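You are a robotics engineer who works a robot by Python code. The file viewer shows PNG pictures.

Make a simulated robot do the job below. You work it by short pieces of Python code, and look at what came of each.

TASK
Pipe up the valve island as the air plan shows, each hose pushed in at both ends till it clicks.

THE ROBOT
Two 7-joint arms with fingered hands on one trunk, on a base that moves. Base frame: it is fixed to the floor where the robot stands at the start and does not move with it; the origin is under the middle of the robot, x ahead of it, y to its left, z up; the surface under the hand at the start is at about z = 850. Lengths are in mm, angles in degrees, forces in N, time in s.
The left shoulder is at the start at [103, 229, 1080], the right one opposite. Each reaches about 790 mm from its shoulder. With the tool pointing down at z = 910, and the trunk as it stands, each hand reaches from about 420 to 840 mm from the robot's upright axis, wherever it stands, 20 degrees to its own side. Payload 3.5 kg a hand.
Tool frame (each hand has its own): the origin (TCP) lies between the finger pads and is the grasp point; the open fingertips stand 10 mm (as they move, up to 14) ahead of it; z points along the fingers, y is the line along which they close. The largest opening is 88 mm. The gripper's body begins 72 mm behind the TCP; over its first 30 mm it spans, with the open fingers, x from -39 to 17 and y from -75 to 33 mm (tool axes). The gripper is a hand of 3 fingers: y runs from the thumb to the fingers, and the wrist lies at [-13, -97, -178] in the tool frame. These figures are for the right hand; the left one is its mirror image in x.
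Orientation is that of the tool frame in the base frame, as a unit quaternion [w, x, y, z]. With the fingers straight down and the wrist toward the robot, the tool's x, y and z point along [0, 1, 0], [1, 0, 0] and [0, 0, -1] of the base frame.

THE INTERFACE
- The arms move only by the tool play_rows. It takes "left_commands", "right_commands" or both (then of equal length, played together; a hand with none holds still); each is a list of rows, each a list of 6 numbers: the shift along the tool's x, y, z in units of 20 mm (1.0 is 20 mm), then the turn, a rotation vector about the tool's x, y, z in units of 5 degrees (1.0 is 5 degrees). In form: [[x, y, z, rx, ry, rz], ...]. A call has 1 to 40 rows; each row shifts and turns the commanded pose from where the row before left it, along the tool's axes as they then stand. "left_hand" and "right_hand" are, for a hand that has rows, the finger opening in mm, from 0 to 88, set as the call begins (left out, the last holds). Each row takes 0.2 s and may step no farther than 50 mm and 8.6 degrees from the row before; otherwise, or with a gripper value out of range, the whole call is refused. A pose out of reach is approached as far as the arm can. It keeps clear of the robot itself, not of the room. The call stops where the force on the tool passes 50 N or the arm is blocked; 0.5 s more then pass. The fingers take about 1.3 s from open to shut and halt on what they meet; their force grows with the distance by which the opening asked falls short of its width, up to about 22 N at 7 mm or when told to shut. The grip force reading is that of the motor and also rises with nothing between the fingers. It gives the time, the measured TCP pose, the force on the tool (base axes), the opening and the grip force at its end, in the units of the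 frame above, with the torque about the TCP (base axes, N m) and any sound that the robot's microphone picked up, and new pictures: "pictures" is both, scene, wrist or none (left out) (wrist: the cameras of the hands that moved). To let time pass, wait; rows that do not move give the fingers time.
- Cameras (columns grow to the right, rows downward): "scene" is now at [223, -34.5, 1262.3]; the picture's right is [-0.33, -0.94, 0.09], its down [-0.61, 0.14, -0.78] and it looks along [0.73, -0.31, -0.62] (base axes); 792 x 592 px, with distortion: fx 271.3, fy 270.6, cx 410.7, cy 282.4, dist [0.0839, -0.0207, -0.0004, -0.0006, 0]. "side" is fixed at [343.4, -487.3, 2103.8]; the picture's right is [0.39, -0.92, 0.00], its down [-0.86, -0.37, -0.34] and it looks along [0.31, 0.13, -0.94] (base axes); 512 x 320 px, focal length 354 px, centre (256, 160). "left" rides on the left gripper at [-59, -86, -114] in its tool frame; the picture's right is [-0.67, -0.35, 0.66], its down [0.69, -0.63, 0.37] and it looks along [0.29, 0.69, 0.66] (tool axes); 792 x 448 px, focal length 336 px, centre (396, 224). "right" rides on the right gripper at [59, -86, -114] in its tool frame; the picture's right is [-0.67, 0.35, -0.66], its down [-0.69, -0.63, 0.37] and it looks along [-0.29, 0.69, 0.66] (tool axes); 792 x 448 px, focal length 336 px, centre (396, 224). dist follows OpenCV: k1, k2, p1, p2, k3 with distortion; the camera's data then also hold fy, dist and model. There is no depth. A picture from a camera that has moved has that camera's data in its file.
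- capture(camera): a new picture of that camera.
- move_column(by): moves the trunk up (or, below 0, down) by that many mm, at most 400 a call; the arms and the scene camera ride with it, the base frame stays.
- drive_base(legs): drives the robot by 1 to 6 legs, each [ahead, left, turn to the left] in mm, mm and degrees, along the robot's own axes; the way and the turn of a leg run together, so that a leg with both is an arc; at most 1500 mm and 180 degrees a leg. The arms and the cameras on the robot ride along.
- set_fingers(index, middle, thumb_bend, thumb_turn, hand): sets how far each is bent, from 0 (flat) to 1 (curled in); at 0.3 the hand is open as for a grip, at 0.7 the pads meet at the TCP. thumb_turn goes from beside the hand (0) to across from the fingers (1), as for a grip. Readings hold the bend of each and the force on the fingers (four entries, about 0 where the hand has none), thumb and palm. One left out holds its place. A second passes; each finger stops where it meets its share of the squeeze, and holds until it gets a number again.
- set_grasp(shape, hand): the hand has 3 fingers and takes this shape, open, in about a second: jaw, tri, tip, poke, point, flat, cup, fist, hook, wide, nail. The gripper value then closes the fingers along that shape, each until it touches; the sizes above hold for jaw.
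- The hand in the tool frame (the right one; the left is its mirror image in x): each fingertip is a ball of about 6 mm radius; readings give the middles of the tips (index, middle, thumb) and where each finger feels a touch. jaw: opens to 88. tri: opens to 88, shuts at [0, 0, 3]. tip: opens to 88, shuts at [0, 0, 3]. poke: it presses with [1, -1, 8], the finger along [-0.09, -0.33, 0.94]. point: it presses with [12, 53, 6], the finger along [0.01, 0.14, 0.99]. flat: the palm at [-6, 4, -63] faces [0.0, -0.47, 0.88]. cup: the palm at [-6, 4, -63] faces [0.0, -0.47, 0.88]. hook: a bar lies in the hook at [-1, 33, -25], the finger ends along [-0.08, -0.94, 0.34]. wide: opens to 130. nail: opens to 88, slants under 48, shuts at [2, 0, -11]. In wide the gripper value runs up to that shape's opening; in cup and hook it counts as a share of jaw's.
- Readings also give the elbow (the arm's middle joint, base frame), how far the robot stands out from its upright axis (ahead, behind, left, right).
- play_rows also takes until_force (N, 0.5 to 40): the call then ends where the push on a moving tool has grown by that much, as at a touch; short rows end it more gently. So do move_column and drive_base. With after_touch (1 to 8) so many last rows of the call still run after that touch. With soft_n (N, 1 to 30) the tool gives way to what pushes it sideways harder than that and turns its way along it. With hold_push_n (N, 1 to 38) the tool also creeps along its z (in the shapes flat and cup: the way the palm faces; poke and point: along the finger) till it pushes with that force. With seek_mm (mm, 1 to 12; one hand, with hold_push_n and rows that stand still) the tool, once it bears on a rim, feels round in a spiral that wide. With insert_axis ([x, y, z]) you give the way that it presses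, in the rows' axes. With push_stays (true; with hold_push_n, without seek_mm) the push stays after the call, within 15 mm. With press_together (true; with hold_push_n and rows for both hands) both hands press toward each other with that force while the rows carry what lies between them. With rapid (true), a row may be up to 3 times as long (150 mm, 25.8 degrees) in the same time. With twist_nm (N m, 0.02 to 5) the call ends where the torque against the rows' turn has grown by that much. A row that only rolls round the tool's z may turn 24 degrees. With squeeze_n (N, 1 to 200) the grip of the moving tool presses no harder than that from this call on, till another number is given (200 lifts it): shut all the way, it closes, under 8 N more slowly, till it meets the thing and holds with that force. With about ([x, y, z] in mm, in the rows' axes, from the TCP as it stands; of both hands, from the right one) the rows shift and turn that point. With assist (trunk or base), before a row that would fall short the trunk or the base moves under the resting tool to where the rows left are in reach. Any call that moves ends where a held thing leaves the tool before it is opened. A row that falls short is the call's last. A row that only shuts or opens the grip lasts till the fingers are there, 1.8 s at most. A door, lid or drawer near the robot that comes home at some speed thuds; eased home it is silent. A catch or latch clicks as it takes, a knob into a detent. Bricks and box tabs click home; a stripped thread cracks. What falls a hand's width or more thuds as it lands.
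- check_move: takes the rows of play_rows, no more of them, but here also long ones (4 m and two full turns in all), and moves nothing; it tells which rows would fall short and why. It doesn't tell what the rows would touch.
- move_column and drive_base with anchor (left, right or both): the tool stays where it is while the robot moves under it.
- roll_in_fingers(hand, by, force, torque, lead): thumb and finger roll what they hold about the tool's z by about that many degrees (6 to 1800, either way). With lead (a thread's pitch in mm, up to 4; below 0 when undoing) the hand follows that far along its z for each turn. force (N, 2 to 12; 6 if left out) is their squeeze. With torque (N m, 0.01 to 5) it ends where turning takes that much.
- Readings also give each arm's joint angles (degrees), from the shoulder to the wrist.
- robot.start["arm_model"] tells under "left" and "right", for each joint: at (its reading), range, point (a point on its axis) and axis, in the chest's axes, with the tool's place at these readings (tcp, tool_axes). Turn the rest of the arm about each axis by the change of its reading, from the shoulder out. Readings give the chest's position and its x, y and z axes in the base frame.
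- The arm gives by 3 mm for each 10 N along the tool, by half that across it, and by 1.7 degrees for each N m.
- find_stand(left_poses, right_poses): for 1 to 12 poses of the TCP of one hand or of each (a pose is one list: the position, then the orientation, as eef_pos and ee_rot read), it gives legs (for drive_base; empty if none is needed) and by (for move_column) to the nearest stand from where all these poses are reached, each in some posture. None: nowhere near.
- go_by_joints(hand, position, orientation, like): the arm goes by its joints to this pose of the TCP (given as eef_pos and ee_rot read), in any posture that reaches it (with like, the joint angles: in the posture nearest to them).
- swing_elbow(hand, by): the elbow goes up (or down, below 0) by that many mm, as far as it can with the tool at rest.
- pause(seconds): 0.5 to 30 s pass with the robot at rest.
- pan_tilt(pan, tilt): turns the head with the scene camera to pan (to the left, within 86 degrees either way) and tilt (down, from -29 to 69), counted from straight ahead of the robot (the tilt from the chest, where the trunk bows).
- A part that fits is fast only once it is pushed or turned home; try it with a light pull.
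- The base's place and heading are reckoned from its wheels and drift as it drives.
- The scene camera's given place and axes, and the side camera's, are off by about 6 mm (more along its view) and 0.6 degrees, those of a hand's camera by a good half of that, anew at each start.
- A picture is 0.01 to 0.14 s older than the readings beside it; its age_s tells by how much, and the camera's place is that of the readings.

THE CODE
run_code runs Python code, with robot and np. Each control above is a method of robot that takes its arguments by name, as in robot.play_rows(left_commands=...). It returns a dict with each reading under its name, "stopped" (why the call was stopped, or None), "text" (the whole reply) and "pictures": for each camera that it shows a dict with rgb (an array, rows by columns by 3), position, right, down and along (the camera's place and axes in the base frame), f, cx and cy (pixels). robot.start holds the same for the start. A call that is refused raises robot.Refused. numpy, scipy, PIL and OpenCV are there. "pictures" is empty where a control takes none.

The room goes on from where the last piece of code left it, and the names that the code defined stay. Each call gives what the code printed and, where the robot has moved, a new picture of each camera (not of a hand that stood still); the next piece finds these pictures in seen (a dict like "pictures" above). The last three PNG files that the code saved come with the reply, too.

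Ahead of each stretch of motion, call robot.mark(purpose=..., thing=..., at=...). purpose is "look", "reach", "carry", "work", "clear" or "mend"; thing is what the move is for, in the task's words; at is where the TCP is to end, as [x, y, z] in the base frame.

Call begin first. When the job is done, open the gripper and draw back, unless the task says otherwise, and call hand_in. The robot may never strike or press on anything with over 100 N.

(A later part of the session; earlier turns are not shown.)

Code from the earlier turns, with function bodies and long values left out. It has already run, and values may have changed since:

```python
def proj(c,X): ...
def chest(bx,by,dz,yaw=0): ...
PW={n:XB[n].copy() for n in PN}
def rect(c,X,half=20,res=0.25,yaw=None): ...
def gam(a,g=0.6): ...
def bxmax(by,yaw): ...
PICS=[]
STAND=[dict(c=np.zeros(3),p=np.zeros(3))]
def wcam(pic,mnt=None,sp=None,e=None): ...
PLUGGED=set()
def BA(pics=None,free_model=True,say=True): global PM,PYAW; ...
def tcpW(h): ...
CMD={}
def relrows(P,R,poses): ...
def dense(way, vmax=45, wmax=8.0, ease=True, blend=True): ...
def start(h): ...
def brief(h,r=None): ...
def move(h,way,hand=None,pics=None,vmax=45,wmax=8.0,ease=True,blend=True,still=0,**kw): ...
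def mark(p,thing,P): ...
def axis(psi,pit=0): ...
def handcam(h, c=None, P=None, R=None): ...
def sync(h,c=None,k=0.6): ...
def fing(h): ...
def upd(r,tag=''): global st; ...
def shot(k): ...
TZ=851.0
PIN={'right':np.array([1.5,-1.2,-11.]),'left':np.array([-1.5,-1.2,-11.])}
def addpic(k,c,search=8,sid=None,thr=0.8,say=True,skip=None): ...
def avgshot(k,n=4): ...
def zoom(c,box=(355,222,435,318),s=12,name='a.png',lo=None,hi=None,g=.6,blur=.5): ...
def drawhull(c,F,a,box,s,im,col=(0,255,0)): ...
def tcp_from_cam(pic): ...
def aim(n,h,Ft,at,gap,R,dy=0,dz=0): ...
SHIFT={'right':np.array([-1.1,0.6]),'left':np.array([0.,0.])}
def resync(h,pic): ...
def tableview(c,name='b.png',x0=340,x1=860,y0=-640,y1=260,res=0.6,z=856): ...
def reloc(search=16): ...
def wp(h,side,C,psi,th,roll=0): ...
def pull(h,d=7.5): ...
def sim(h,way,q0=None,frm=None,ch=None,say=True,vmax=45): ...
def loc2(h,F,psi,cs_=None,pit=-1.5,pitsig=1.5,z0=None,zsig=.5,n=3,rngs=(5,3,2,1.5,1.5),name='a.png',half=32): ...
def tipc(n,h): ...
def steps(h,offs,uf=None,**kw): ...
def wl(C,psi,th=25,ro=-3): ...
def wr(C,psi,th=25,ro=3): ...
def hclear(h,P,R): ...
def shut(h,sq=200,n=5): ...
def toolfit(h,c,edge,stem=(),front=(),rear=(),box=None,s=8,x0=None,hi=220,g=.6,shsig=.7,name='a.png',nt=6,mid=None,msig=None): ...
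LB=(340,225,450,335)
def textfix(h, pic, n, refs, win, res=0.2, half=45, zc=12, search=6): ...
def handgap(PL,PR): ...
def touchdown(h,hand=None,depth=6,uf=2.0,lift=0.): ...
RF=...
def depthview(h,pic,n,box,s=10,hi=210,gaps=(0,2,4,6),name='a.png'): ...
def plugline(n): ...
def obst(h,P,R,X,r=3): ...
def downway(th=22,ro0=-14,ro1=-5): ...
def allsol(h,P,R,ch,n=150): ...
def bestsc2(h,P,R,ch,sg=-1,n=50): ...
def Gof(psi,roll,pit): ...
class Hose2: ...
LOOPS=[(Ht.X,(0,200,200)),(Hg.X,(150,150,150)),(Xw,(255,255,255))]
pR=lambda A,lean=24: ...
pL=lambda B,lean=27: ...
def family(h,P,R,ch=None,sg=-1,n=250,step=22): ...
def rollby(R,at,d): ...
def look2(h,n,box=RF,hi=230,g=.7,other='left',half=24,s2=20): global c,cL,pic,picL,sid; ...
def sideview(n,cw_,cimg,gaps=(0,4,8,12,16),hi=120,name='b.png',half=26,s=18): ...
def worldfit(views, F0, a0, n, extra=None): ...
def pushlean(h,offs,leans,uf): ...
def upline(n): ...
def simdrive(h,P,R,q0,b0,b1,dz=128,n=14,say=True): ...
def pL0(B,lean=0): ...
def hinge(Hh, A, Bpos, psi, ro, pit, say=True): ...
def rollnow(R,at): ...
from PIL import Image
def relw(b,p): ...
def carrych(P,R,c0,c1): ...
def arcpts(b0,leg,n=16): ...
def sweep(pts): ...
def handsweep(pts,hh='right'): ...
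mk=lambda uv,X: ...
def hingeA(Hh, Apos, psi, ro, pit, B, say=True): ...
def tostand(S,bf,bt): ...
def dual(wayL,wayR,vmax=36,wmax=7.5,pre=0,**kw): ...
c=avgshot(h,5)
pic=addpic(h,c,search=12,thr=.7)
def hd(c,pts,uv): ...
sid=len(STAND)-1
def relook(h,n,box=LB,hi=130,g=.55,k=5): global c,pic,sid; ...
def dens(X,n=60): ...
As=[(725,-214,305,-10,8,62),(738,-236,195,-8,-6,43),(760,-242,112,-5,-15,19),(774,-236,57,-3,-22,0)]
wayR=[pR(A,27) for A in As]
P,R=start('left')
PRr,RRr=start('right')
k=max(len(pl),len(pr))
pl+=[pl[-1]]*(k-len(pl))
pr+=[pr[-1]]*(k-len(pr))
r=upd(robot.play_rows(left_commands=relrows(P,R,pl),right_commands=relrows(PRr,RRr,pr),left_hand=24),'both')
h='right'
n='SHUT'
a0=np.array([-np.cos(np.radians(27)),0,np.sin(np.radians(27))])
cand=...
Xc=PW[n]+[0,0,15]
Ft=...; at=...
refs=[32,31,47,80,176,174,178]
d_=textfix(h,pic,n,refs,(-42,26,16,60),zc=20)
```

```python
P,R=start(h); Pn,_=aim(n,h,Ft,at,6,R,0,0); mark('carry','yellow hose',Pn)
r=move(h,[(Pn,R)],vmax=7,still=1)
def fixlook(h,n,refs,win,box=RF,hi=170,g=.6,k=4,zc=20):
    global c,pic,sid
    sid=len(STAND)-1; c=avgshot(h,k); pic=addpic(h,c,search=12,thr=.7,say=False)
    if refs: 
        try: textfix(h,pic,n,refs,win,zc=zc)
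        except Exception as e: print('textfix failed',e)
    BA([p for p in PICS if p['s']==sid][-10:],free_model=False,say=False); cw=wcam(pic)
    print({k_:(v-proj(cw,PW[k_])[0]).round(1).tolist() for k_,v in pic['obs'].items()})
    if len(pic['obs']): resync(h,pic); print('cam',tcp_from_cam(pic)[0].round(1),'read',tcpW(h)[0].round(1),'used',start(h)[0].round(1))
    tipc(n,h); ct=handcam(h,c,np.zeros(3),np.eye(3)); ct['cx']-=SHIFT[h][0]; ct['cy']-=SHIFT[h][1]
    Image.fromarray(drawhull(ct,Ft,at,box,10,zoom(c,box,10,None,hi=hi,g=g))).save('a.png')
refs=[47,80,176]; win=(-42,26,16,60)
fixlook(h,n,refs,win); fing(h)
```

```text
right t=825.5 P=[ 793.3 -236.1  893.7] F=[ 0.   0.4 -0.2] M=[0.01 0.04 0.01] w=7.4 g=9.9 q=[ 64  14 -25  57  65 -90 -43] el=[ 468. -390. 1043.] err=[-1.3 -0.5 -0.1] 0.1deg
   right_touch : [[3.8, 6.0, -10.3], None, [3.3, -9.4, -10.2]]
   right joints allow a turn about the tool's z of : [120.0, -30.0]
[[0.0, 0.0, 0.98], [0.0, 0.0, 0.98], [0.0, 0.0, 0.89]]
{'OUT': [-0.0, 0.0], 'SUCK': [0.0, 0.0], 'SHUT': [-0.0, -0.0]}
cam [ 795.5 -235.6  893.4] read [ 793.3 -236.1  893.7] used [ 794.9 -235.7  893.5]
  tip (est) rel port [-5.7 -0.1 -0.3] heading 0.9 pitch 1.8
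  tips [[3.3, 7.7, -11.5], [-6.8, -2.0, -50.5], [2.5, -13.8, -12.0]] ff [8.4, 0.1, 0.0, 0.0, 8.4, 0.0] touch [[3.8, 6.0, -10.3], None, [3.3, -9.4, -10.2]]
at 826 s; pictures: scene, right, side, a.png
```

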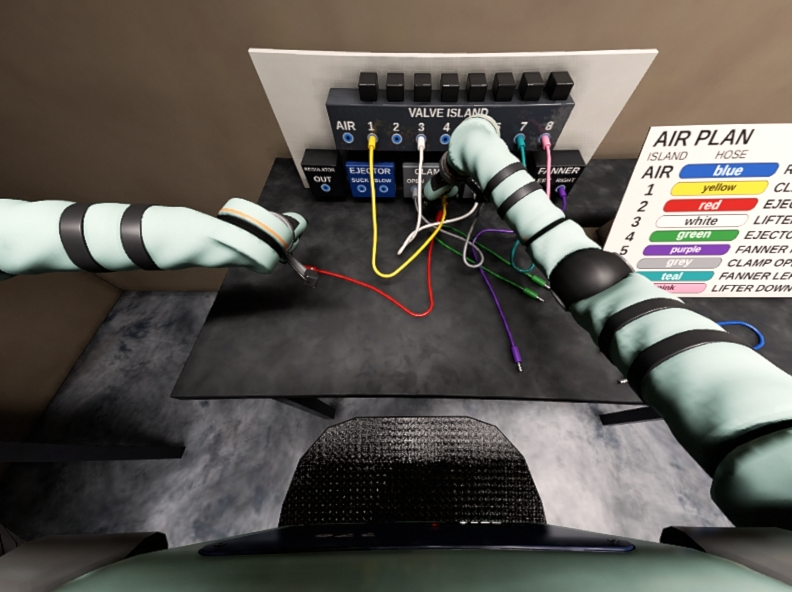

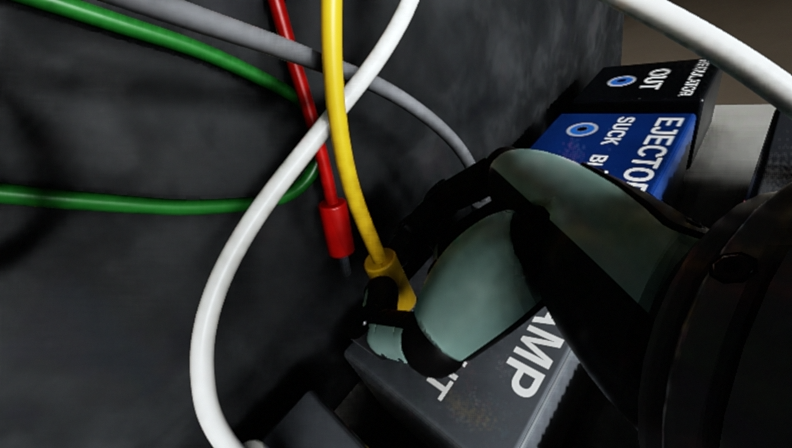

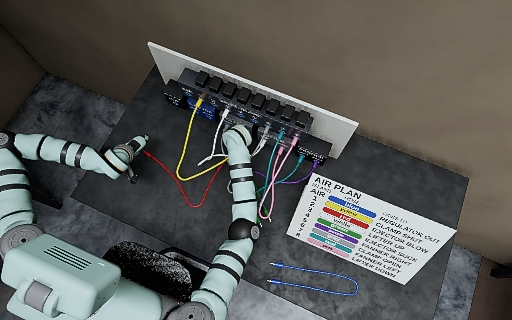

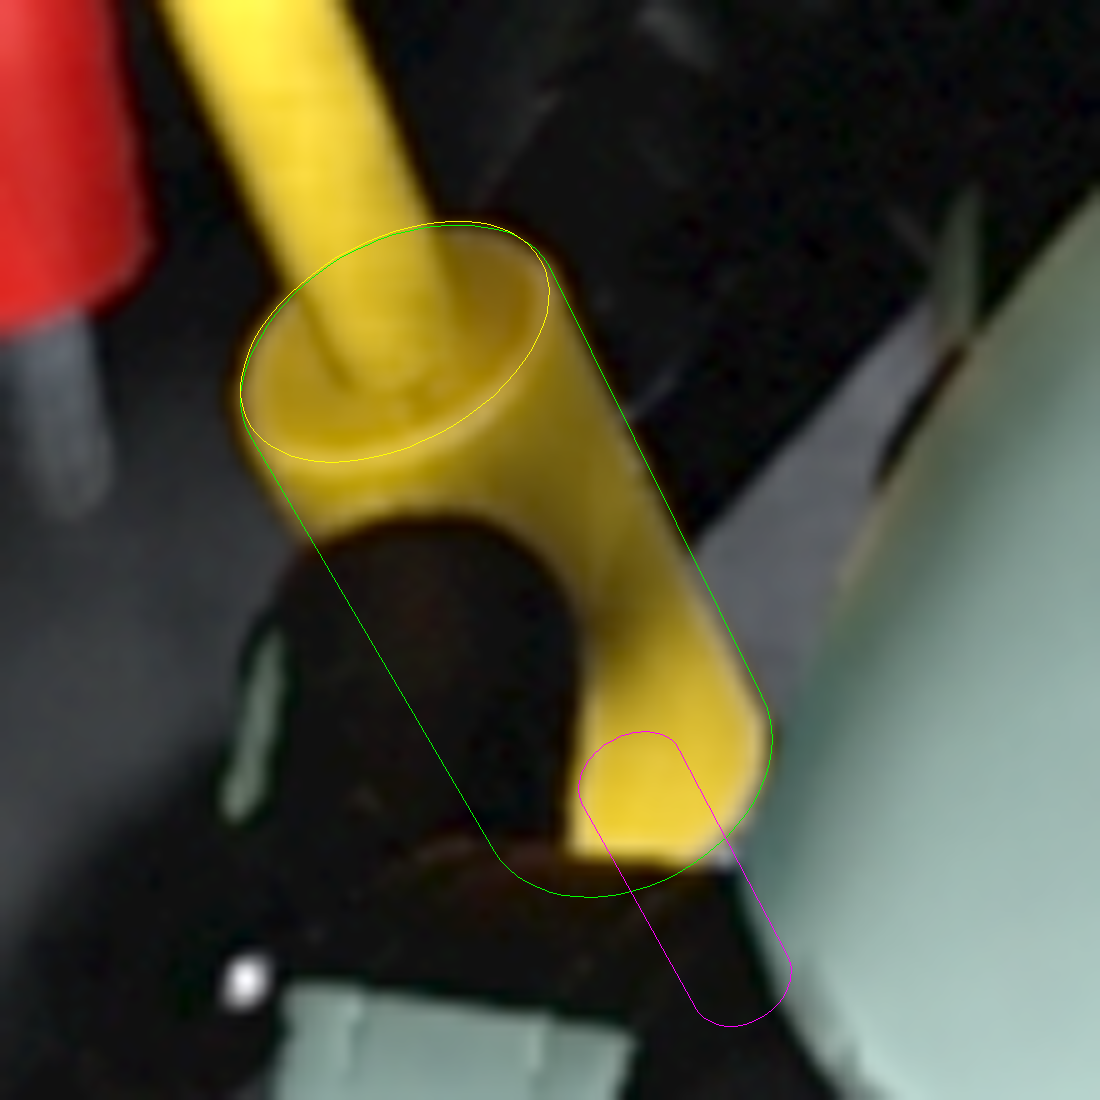

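```python
mark('work','yellow hose',start(h)[0]+[21,0,0])
r=steps(h,[(2.5,.1,.6),(5,.1,.6),(7,.1,.7),(9,.1,.9),(11,.3,1.2),(13,.4,1.3)],uf=5)
fixlook(h,n,refs,win,k=3)
```

```text
right t=827.5 P=[ 804.2 -234.1  894.9] F=[1.7 0.3 0.4] M=[0.03 0.03 0.03] w=7.3 g=20.1 q=[ 67  13 -25  51  65 -88 -46] el=[ 471. -385. 1055.] err=[-3.7  1.5  0.1] 0.1deg
  STOPPED: stopped in row 6 (right hand): the force on the tool changed by as much as was asked; the commanded pose now lies on the row's line, as far along as the tool got
   right_touch : [[2.2, 4.6, -7.4], None, [2.2, -7.8, -8.6]]
   right joints allow a turn about the tool's z of : [130.0, -20.0]
   stopped in row 6 (right hand) : the force on the tool changed by as much as was asked; the commanded pose now lies on the row's line, as far along as the tool got
  tips [[3.0, 8.6, -9.9], [-6.8, -2.0, -50.5], [3.2, -11.4, -12.6]] ff [16.3, 0.1, 0.0, 0.1, 15.9, 0.1] touch [[2.2, 4.6, -7.4], None, [2.2, -7.8, -8.6]]
[[-0.4, -1.0, 0.97], [-0.2, -0.8, 0.94], [-0.4, -1.0, 0.88]]
{'OUT': [-0.0, 0.0], 'SUCK': [0.0, -0.0], 'SHUT': [-0.0, -0.1]}
cam [ 807.3 -234.6  894.8] read [ 804.3 -234.1  894.9] used [ 806.4 -234.5  894.8]
  tip (est) rel port [5.8 1.4 1. ] heading 0.9 pitch 1.8
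at 828 s; pictures: scene, right, side, a.png
```

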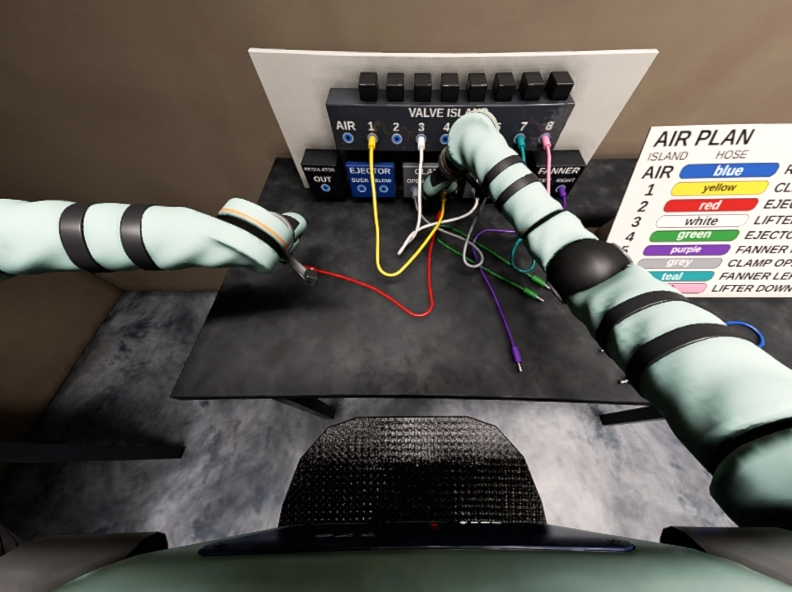

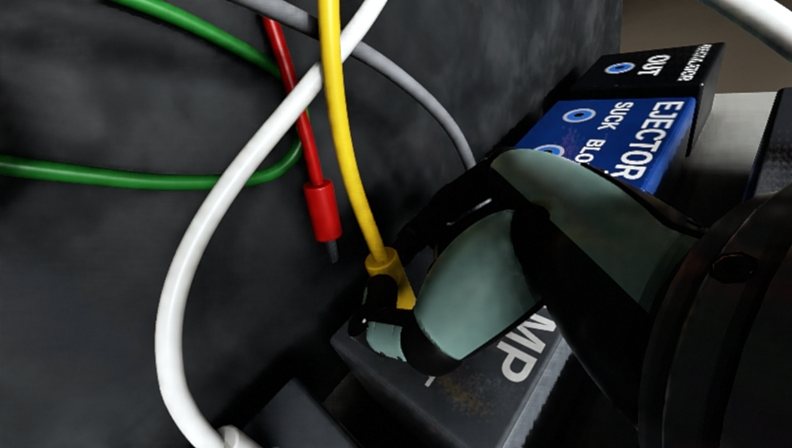

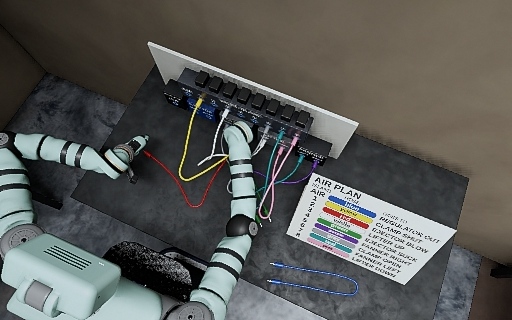

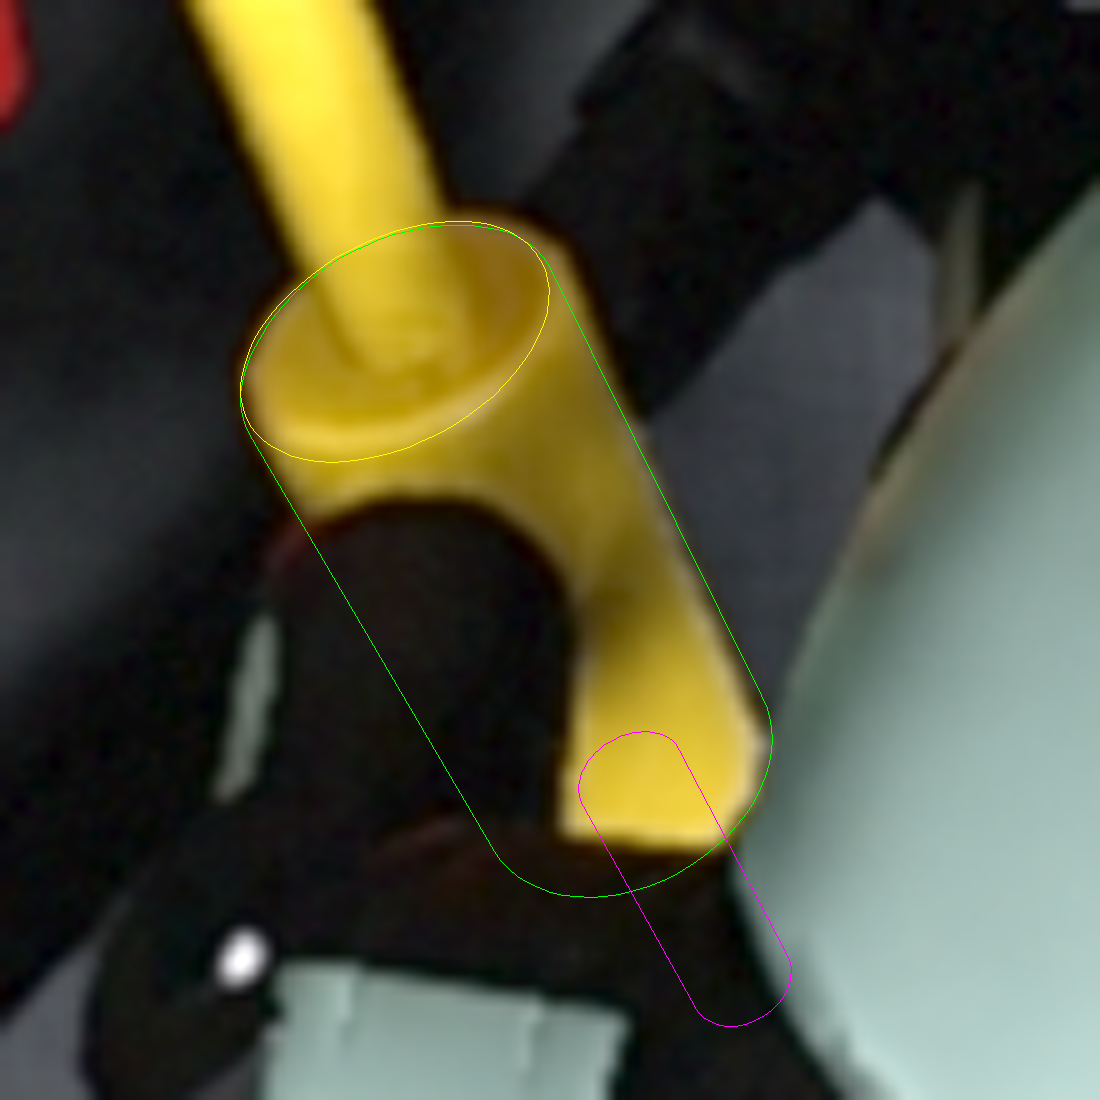

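```python
r=pushlean(h,[(3.5,-.4,0),(7,-.6,0),(10.5,-.6,0),(13.5,-.6,0),(16,-.6,0),(18,-.6,0),(20,-.6,0)],[1,2,3,4,4,4,4],uf=21)
fixlook(h,n,refs,win,k=3); depthview(h,pic,n,RF,hi=170); print(hclear(h,*start(h)))
```

```text
right t=829.2 P=[ 820.  -235.3  896.2] F=[-18.4   2.2  -1.5] M=[-0.02 -0.05  0.14] w=8.8 g=22.1 q=[ 69  12 -25  46  63 -81 -53] el=[ 477. -381. 1059.] err=[-7.  -0.1  0.9] 0.4deg
   right_touch : [[-0.7, 5.3, -7.0], None, [5.6, -8.3, -10.1]]
   right joints allow a turn about the tool's z of : [130.0, -10.0]
   heard : snap
  tips [[3.6, 9.0, -11.0], [-6.8, -2.0, -50.5], [6.7, -12.0, -12.4]] ff [23.4, 0.0, 0.0, 0.0, 23.3, 0.0] touch [[-0.7, 5.3, -7.0], None, [5.6, -8.3, -10.1]]
[[0.0, 0.0, 0.93], [0.2, 0.0, 0.94], [-0.2, 0.0, 0.9]]
{'OUT': [-0.1, -0.1], 'SUCK': [-0.0, 0.0], 'BLOW': [0.1, 0.0], 'SHUT': [-0.0, 0.0]}
cam [ 821.2 -235.4  895.2] read [ 819.8 -235.5  896.2] used [ 822.4 -235.4  895.4]
  tip (est) rel port [21.2  1.4  3.2] heading 2.4 pitch 5.3
[94. 78. 18. 24. 16. 13. 12. 39.]
at 829 s; pictures: scene, right, side, a.png
```

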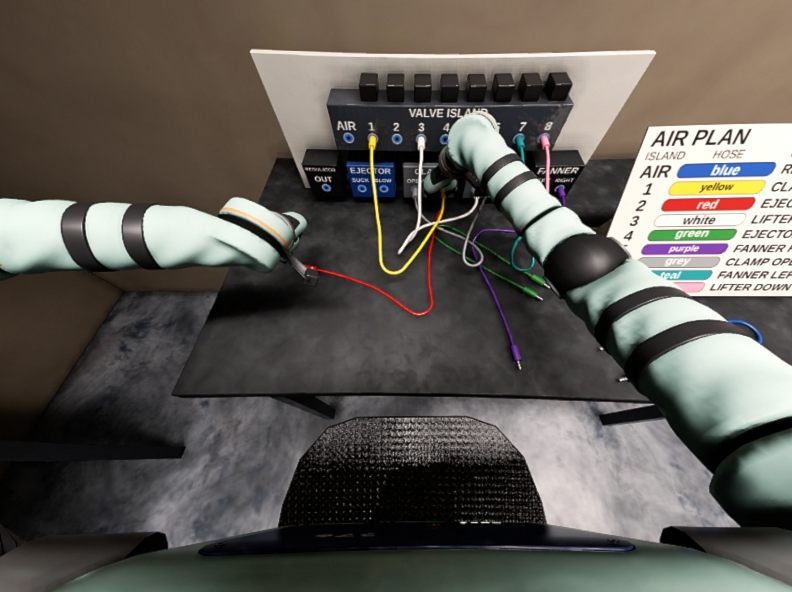

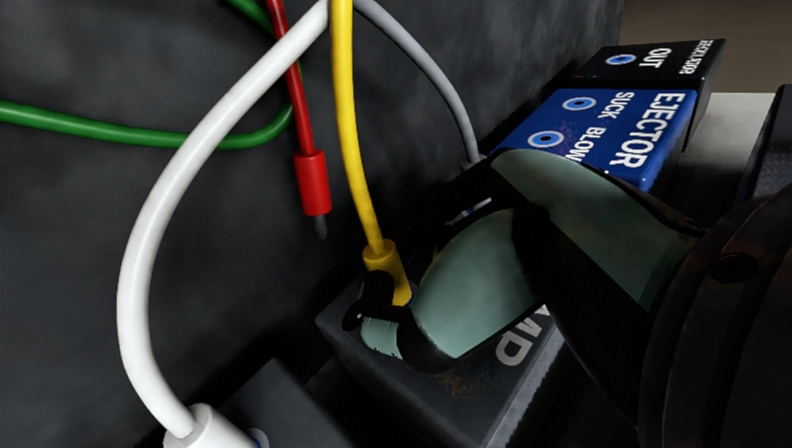

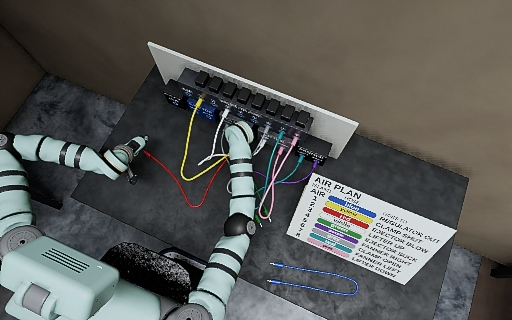

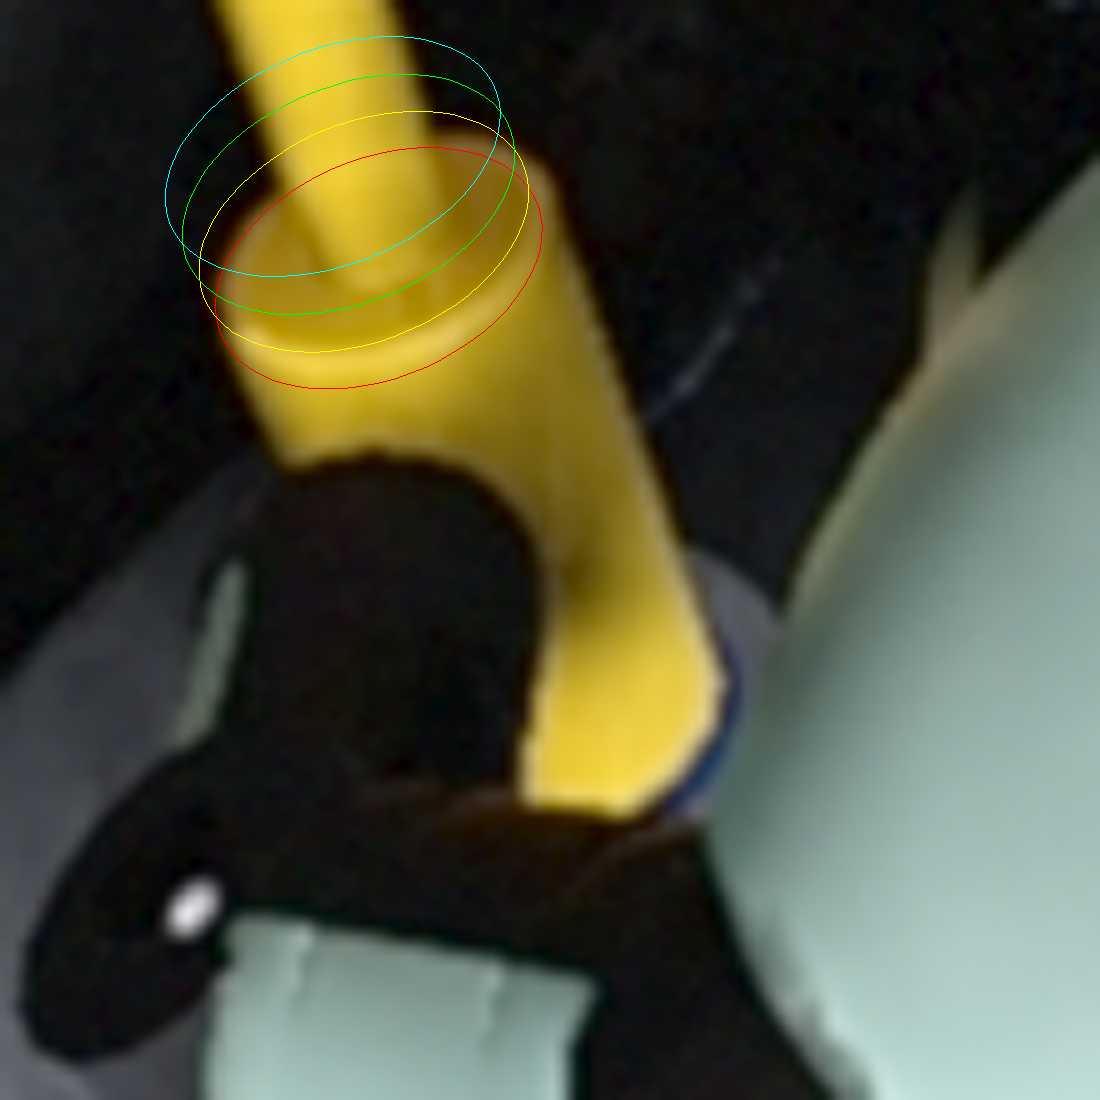

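```python
r=pull(h,13)
fixlook(h,n,refs,win,k=2); depthview(h,pic,n,RF,hi=170)
cwS=reloc(); tableview(cwS,'b.png',380,860,-560,260,res=.6,z=856)
```

```text
right t=830.1 P=[ 815.1 -237.4  896.4] F=[ 7.8 -0.9  0.8] M=[-0.01  0.09 -0.02] w=7.2 g=22.1 q=[ 66  13 -25  52  63 -84 -49] el=[ 469. -387. 1049.] err=[ 5.7 -2.3  1. ] 0.5deg
   right_touch : [[-0.2, 4.8, -7.7], None, [1.4, -7.7, -9.5]]
   right joints allow a turn about the tool's z of : [120.0, -20.0]
  tips [[2.6, 9.0, -9.1], [-6.8, -2.0, -50.5], [2.4, -12.3, -11.9]] ff [16.6, 0.0, 0.1, 0.0, 19.2, 0.0] touch [[-0.2, 4.8, -7.7], None, [1.4, -7.7, -9.5]]
[[0.8, -0.6, 0.96], [1.0, -0.4, 0.95], [0.6, -0.6, 0.91]]
{'OUT': [-0.0, -0.0], 'SUCK': [-0.1, 0.1], 'BLOW': [0.1, 0.0], 'SHUT': [-0.1, -0.0]}
cam [ 817.  -236.5  893.8] read [ 815.1 -237.4  896.4] used [ 814.7 -236.3  894.7]
  tip (est) rel port [13.5  0.3  2.4] heading 2.1 pitch 5.2
scene 5 ports; offset [ 0.   0.2 -0.3] spread [0.  0.4 0.2] ncc 0.94 
rms 0.46 panel [ 827.05   -1.04 1027.82  902.8 ] +- [0. 0. 0. 0.] pitch -49.97 stand [12.89  4.36 -1.63] +- [0.28 0.53 0.04]
base [ 140.3 -151.    -0. ]
at 830 s; pictures: scene, right, left, side, a.png, b.png
```

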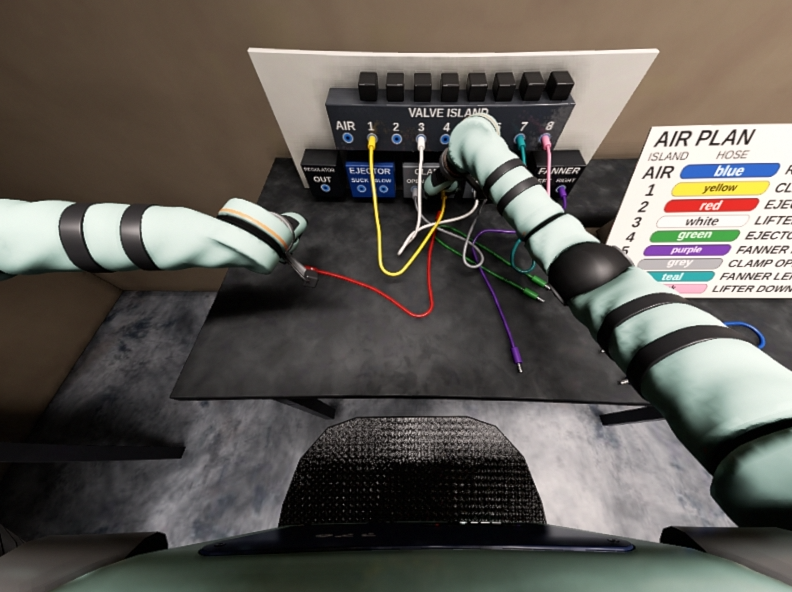

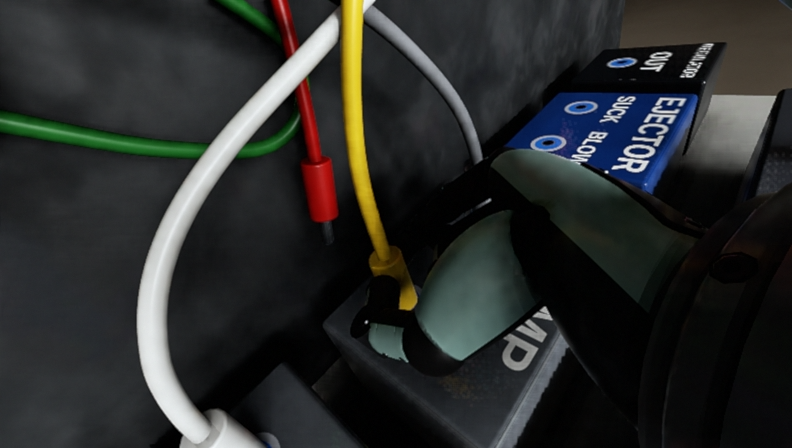

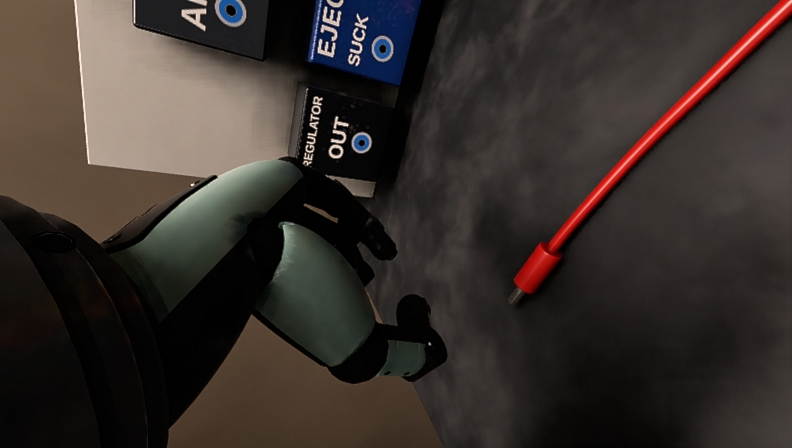

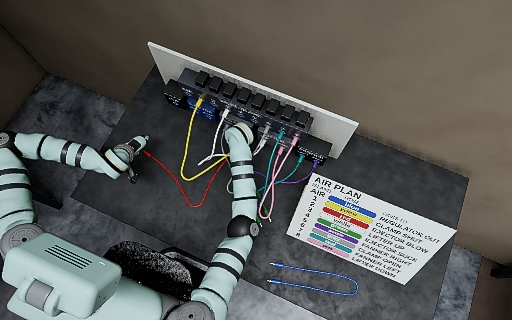

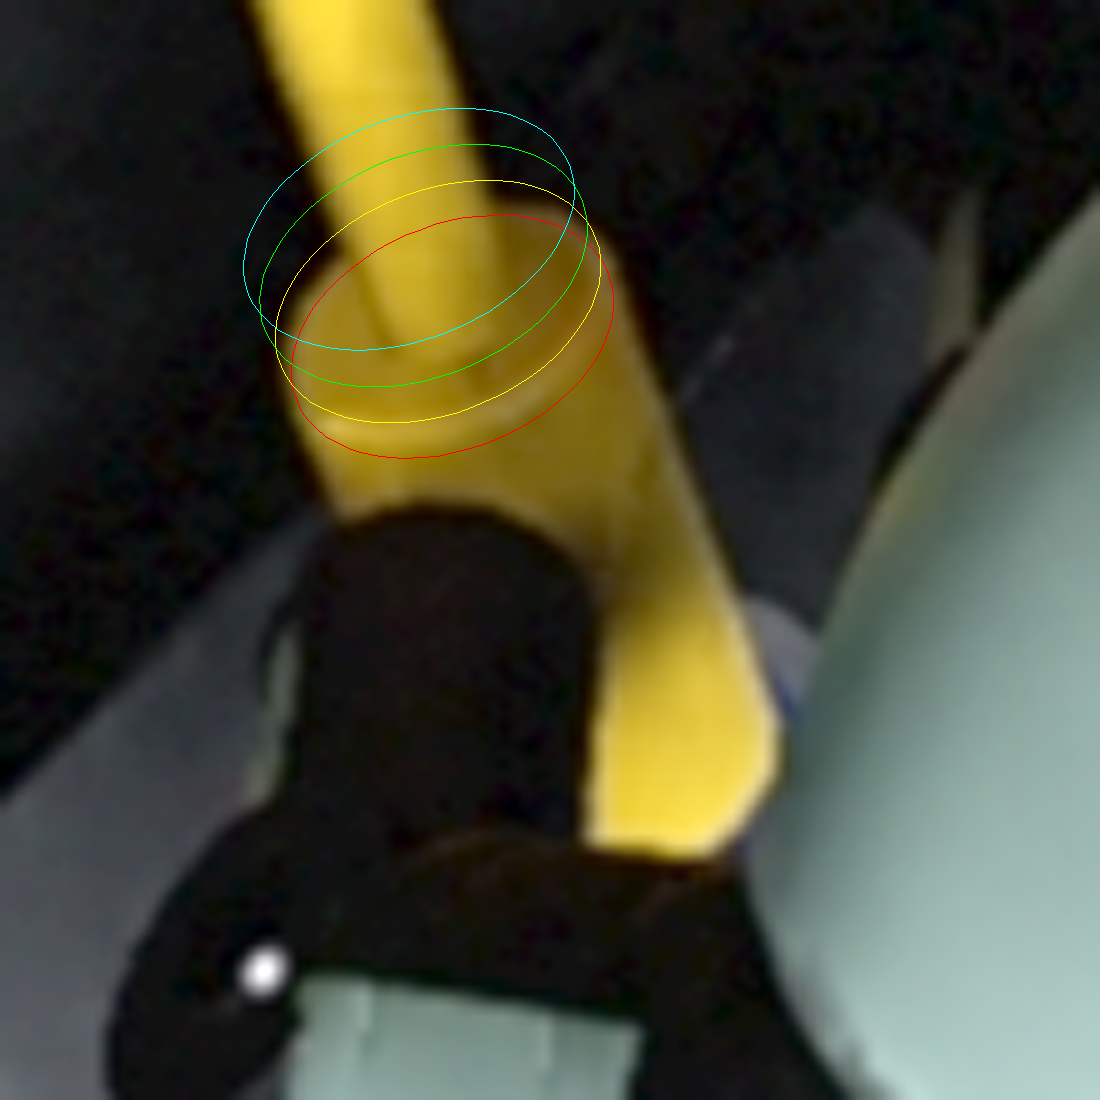

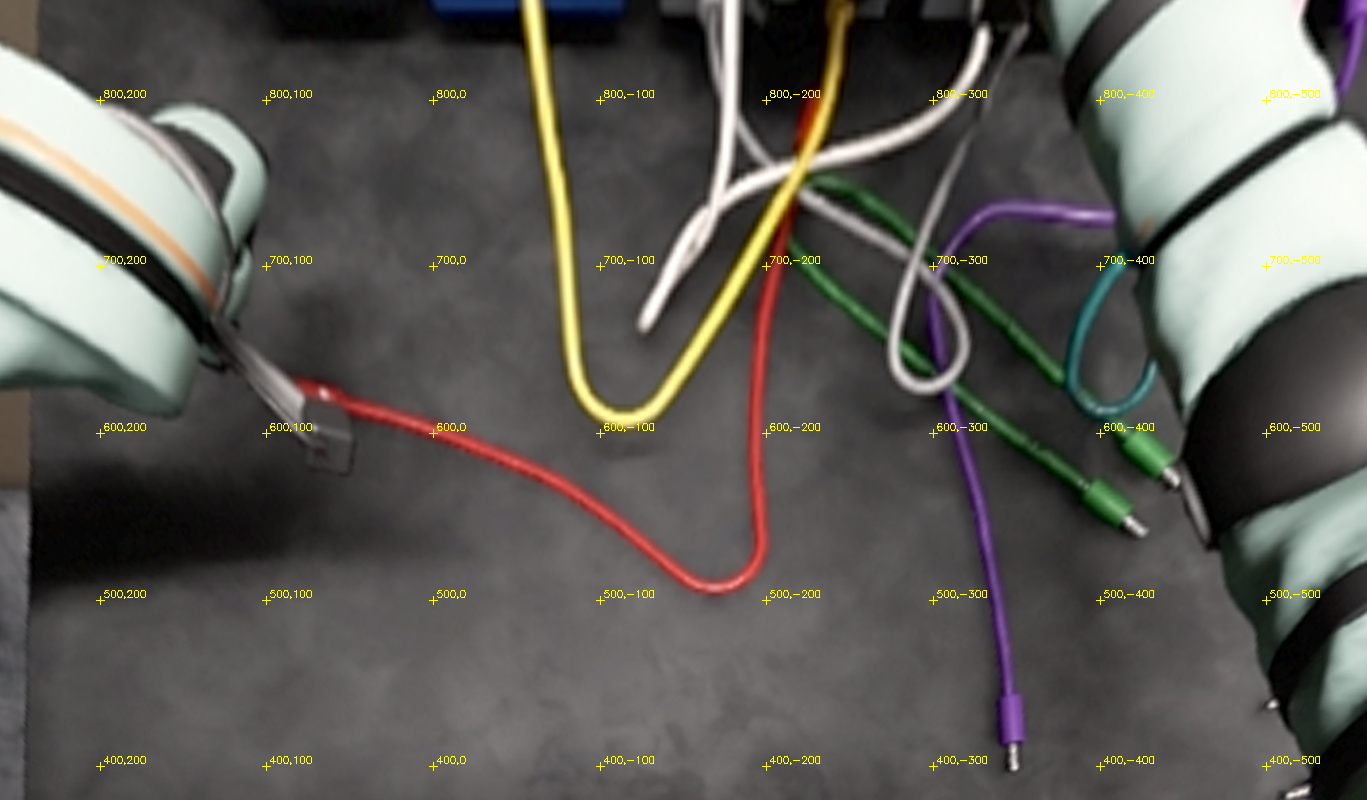

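```python
PLUGGED.add('SHUT')
F,psi,pit=loc2('left',[624,86,TZ+7],78,cwS)
for by_ in (-150,-120,-95,-70):
    for yaw in (0,6):
        bx_=min(155,bxmax(by_,yaw)); ch=chest(bx_,by_,110,yaw)
        print(round(bx_),by_,yaw,'R2',[bestsc2('right',*pR((815,-125,177,-1,ro,0),29),ch,-1,16) for ro in (0,-12,-20)],'LBLOW',[bestsc2('left',*pL((815,-88,52,-1,ro,0),29),ch,-1,16) for ro in (0,-12)],'Rpick',bestsc2('right',*wr((720,70,7),-10),ch,-1,16))
# room for the right hand at port 2 between plugs 1 and 3
for ro in (0,-8,-15,-22,-30):
    w=pR((817,-125,177,-1,ro,0),29); print(ro,obst('right',*w,upline('1'),7),obst('right',*w,upline('3'),7),obst('right',*w,dens(LOOPS[2][0])))
for ro in (10,0,-8,-15,-22):
    w=pL((817,-88,52,-1,ro,0),29); print('L',ro,obst('left',*w,upline('1'),7),obst('left',*w,plugline('OPEN'),7),hclear('left',*w).min())
```

```text
plug [623.4  83.7 857.6] psi 76.0 pit -1.7 cam shifts [ 0.1 -0.1 -1.9  0.1]
155 -150 0 R2 [35, 21, 15] LBLOW [16, 34] Rpick 8
153 -150 6 R2 [31, 41, 36] LBLOW [19, 12] Rpick 26
155 -120 0 R2 [39, 21, 30] LBLOW [32, 32] Rpick 11
153 -120 6 R2 [47, 45, 42] LBLOW [16, 14] Rpick 11
155 -95 0 R2 [33, 37, 20] LBLOW [30, 29] Rpick 26
154 -95 6 R2 [28, 3, 45] LBLOW [10, 11] Rpick 14
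155 -70 0 R2 [44, 20, 37] LBLOW [26, 26] Rpick 33
154 -70 6 R2 [6, -99, 49] LBLOW [2, -99] Rpick 43
0 13.0 9.0 13.0
-8 8.0 15.0 19.0
-15 3.0 20.0 24.0
-22 -2.0 25.0 29.0
-30 -6.0 30.0 34.0
L 10 -11.0 28.0 11.0
L 0 4.0 34.0 11.0
L -8 18.0 40.0 11.0
L -15 30.0 45.0 11.0
L -22 38.0 49.0 11.0
at 830 s; pictures: a.png
```

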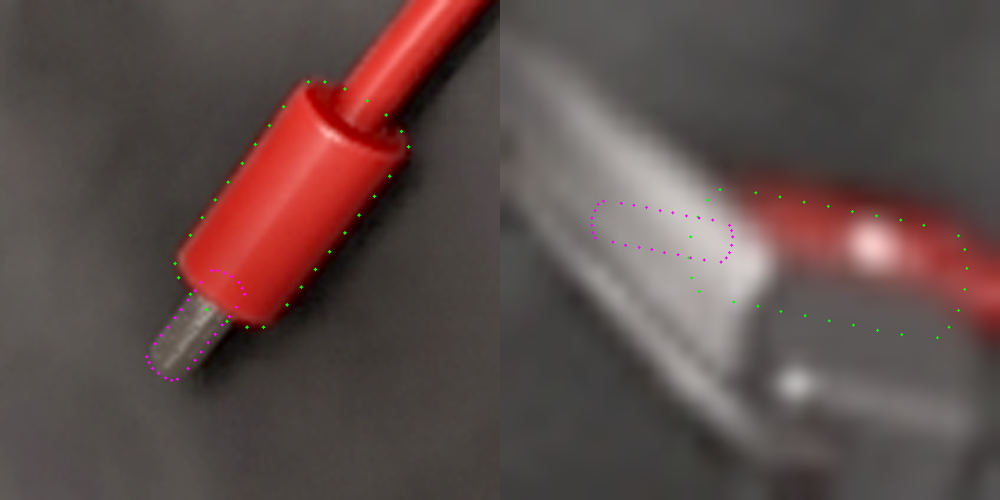

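```python
F,psi,pit=loc2('left',F,psi,None)
P,R=start('right'); pr=[(P,R),(P+[2,0,0],R),(P+[2,0,0]-8*R[:,2],R)]
wayR=[(P-[4,0,0]-26*R[:,2],R),wr((750,-238,170),-2,30,-15),wr((690,-170,275),-8,27,-3)]
pr+=dense([pr[-1]]+wayR,36,8)
print([int(min(obst('right',*w,dens(l[0])) for l in LOOPS)) for w in pr]); sim('right',wayR)
Cg=F-18.5*axis(psi,0); Cg[2]=TZ+10.5; Pg,Rg=wp('left',-1,Cg,psi,27,-3)
PL,RL=start('left'); pl=dense([(PL,RL),(Pg+[0,0,22],Rg),(Pg,Rg)],20,8); k=max(len(pl),len(pr)); pl=[(PL,RL)]*(k-len(pl))+pl
mark('reach','red hose',Pg-[0,0,3])
r=upd(robot.play_rows(left_commands=relrows(PL,RL,pl),right_commands=relrows(P,R,pr),right_hand=24),'both'); CMD['left']=pl[-1]; CMD['right']=pr[-1]; brief('left',r); brief('right')
h='left'; P,R=sync(h,shot(h),.8); d_=Cg-(P+R@PIN[h]); print('off',d_.round(1))
if not r['stopped'] and np.abs(d_[:2]).max()<3.5:
    touchdown(h,depth=7.5); r=shut(h,200,4)
Image.fromarray(zoom(shot(h),LB,8,None,hi=200,g=.7)).save('a.png')
```

```text
plug [622.8  83.3 857.5] psi 76.5 pit -1.7 cam shifts [0.1 0. ]
[-5, -6, 1, 16, -2, 6, 17, 47, 78, 108, 131, 142]
0 q [ 67  19 -35  60  71 -85 -40] minscore 40 lim 40 arm 117 hand 36 body 219
1 q [ 81  43 -59  81  97 -75 -27] minscore 49 lim 49 arm 101 hand 50 body 239
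2 q [  76   30  -31   93   95 -104    3] minscore 51 lim 51 arm 116 hand 92 body 247
left t=835.5 P=[621.1  70.8 853. ] F=[ 0.4  0.7 -0.4] M=[0.01 0.   0.02] w=24.3 g=0.1 q=[ 65  59 -84 119  48 -97  98] el=[ 416.  284. 1114.] err=[-0.5 -0.3  0.5] 0.1deg
   left joints allow a turn about the tool's z of : [300.0, -50.0]
   right joints allow a turn about the tool's z of : [120.0, -100.0]
right t=835.5 P=[ 691.7 -170.  1118. ] F=[0.2 0.2 0.3] M=[ 0.02  0.01 -0.03] w=24.8 g=0.1 q=[  72   20  -20   94   92 -118    5] el=[ 487. -411. 1088.] err=[-4.7  0.2  1.2] 0.5deg
off [-0.6 -0.4 -0.5]
stopped PIN [618.   65.8   6.2] F [0.7, 0.2, 0.6]
left t=839.0 P=[620.4  71.6 848. ] F=[-0.4  0.7 -0.5] M=[ 0.02 -0.02 -0.02] w=8.0 g=9.8 q=[ 65  58 -85 118  47 -96  98] el=[ 416.  281. 1117.] err=[-0.8  0.1 -0.2] 0.1deg
   left_mean force : [0.05, 0.16, 0.77]
   left_touch : [[-1.5, 5.5, -9.8], None, [-2.3, -8.9, -11.6]]
   right_mean force : [0.11, -0.07, 0.03]
   left joints allow a turn about the tool's z of : [300.0, -110.0]
  tips [[-3.2, 7.7, -9.9], [6.9, -2.6, -47.7], [-1.7, -12.4, -12.6]] ff [9.5, 0.1, 0.0, 0.0, 9.6, 0.1] touch [[-1.5, 5.5, -9.8], None, [-2.3, -8.9, -11.6]]
at 839 s; pictures: scene, right, left, side, a.png
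```

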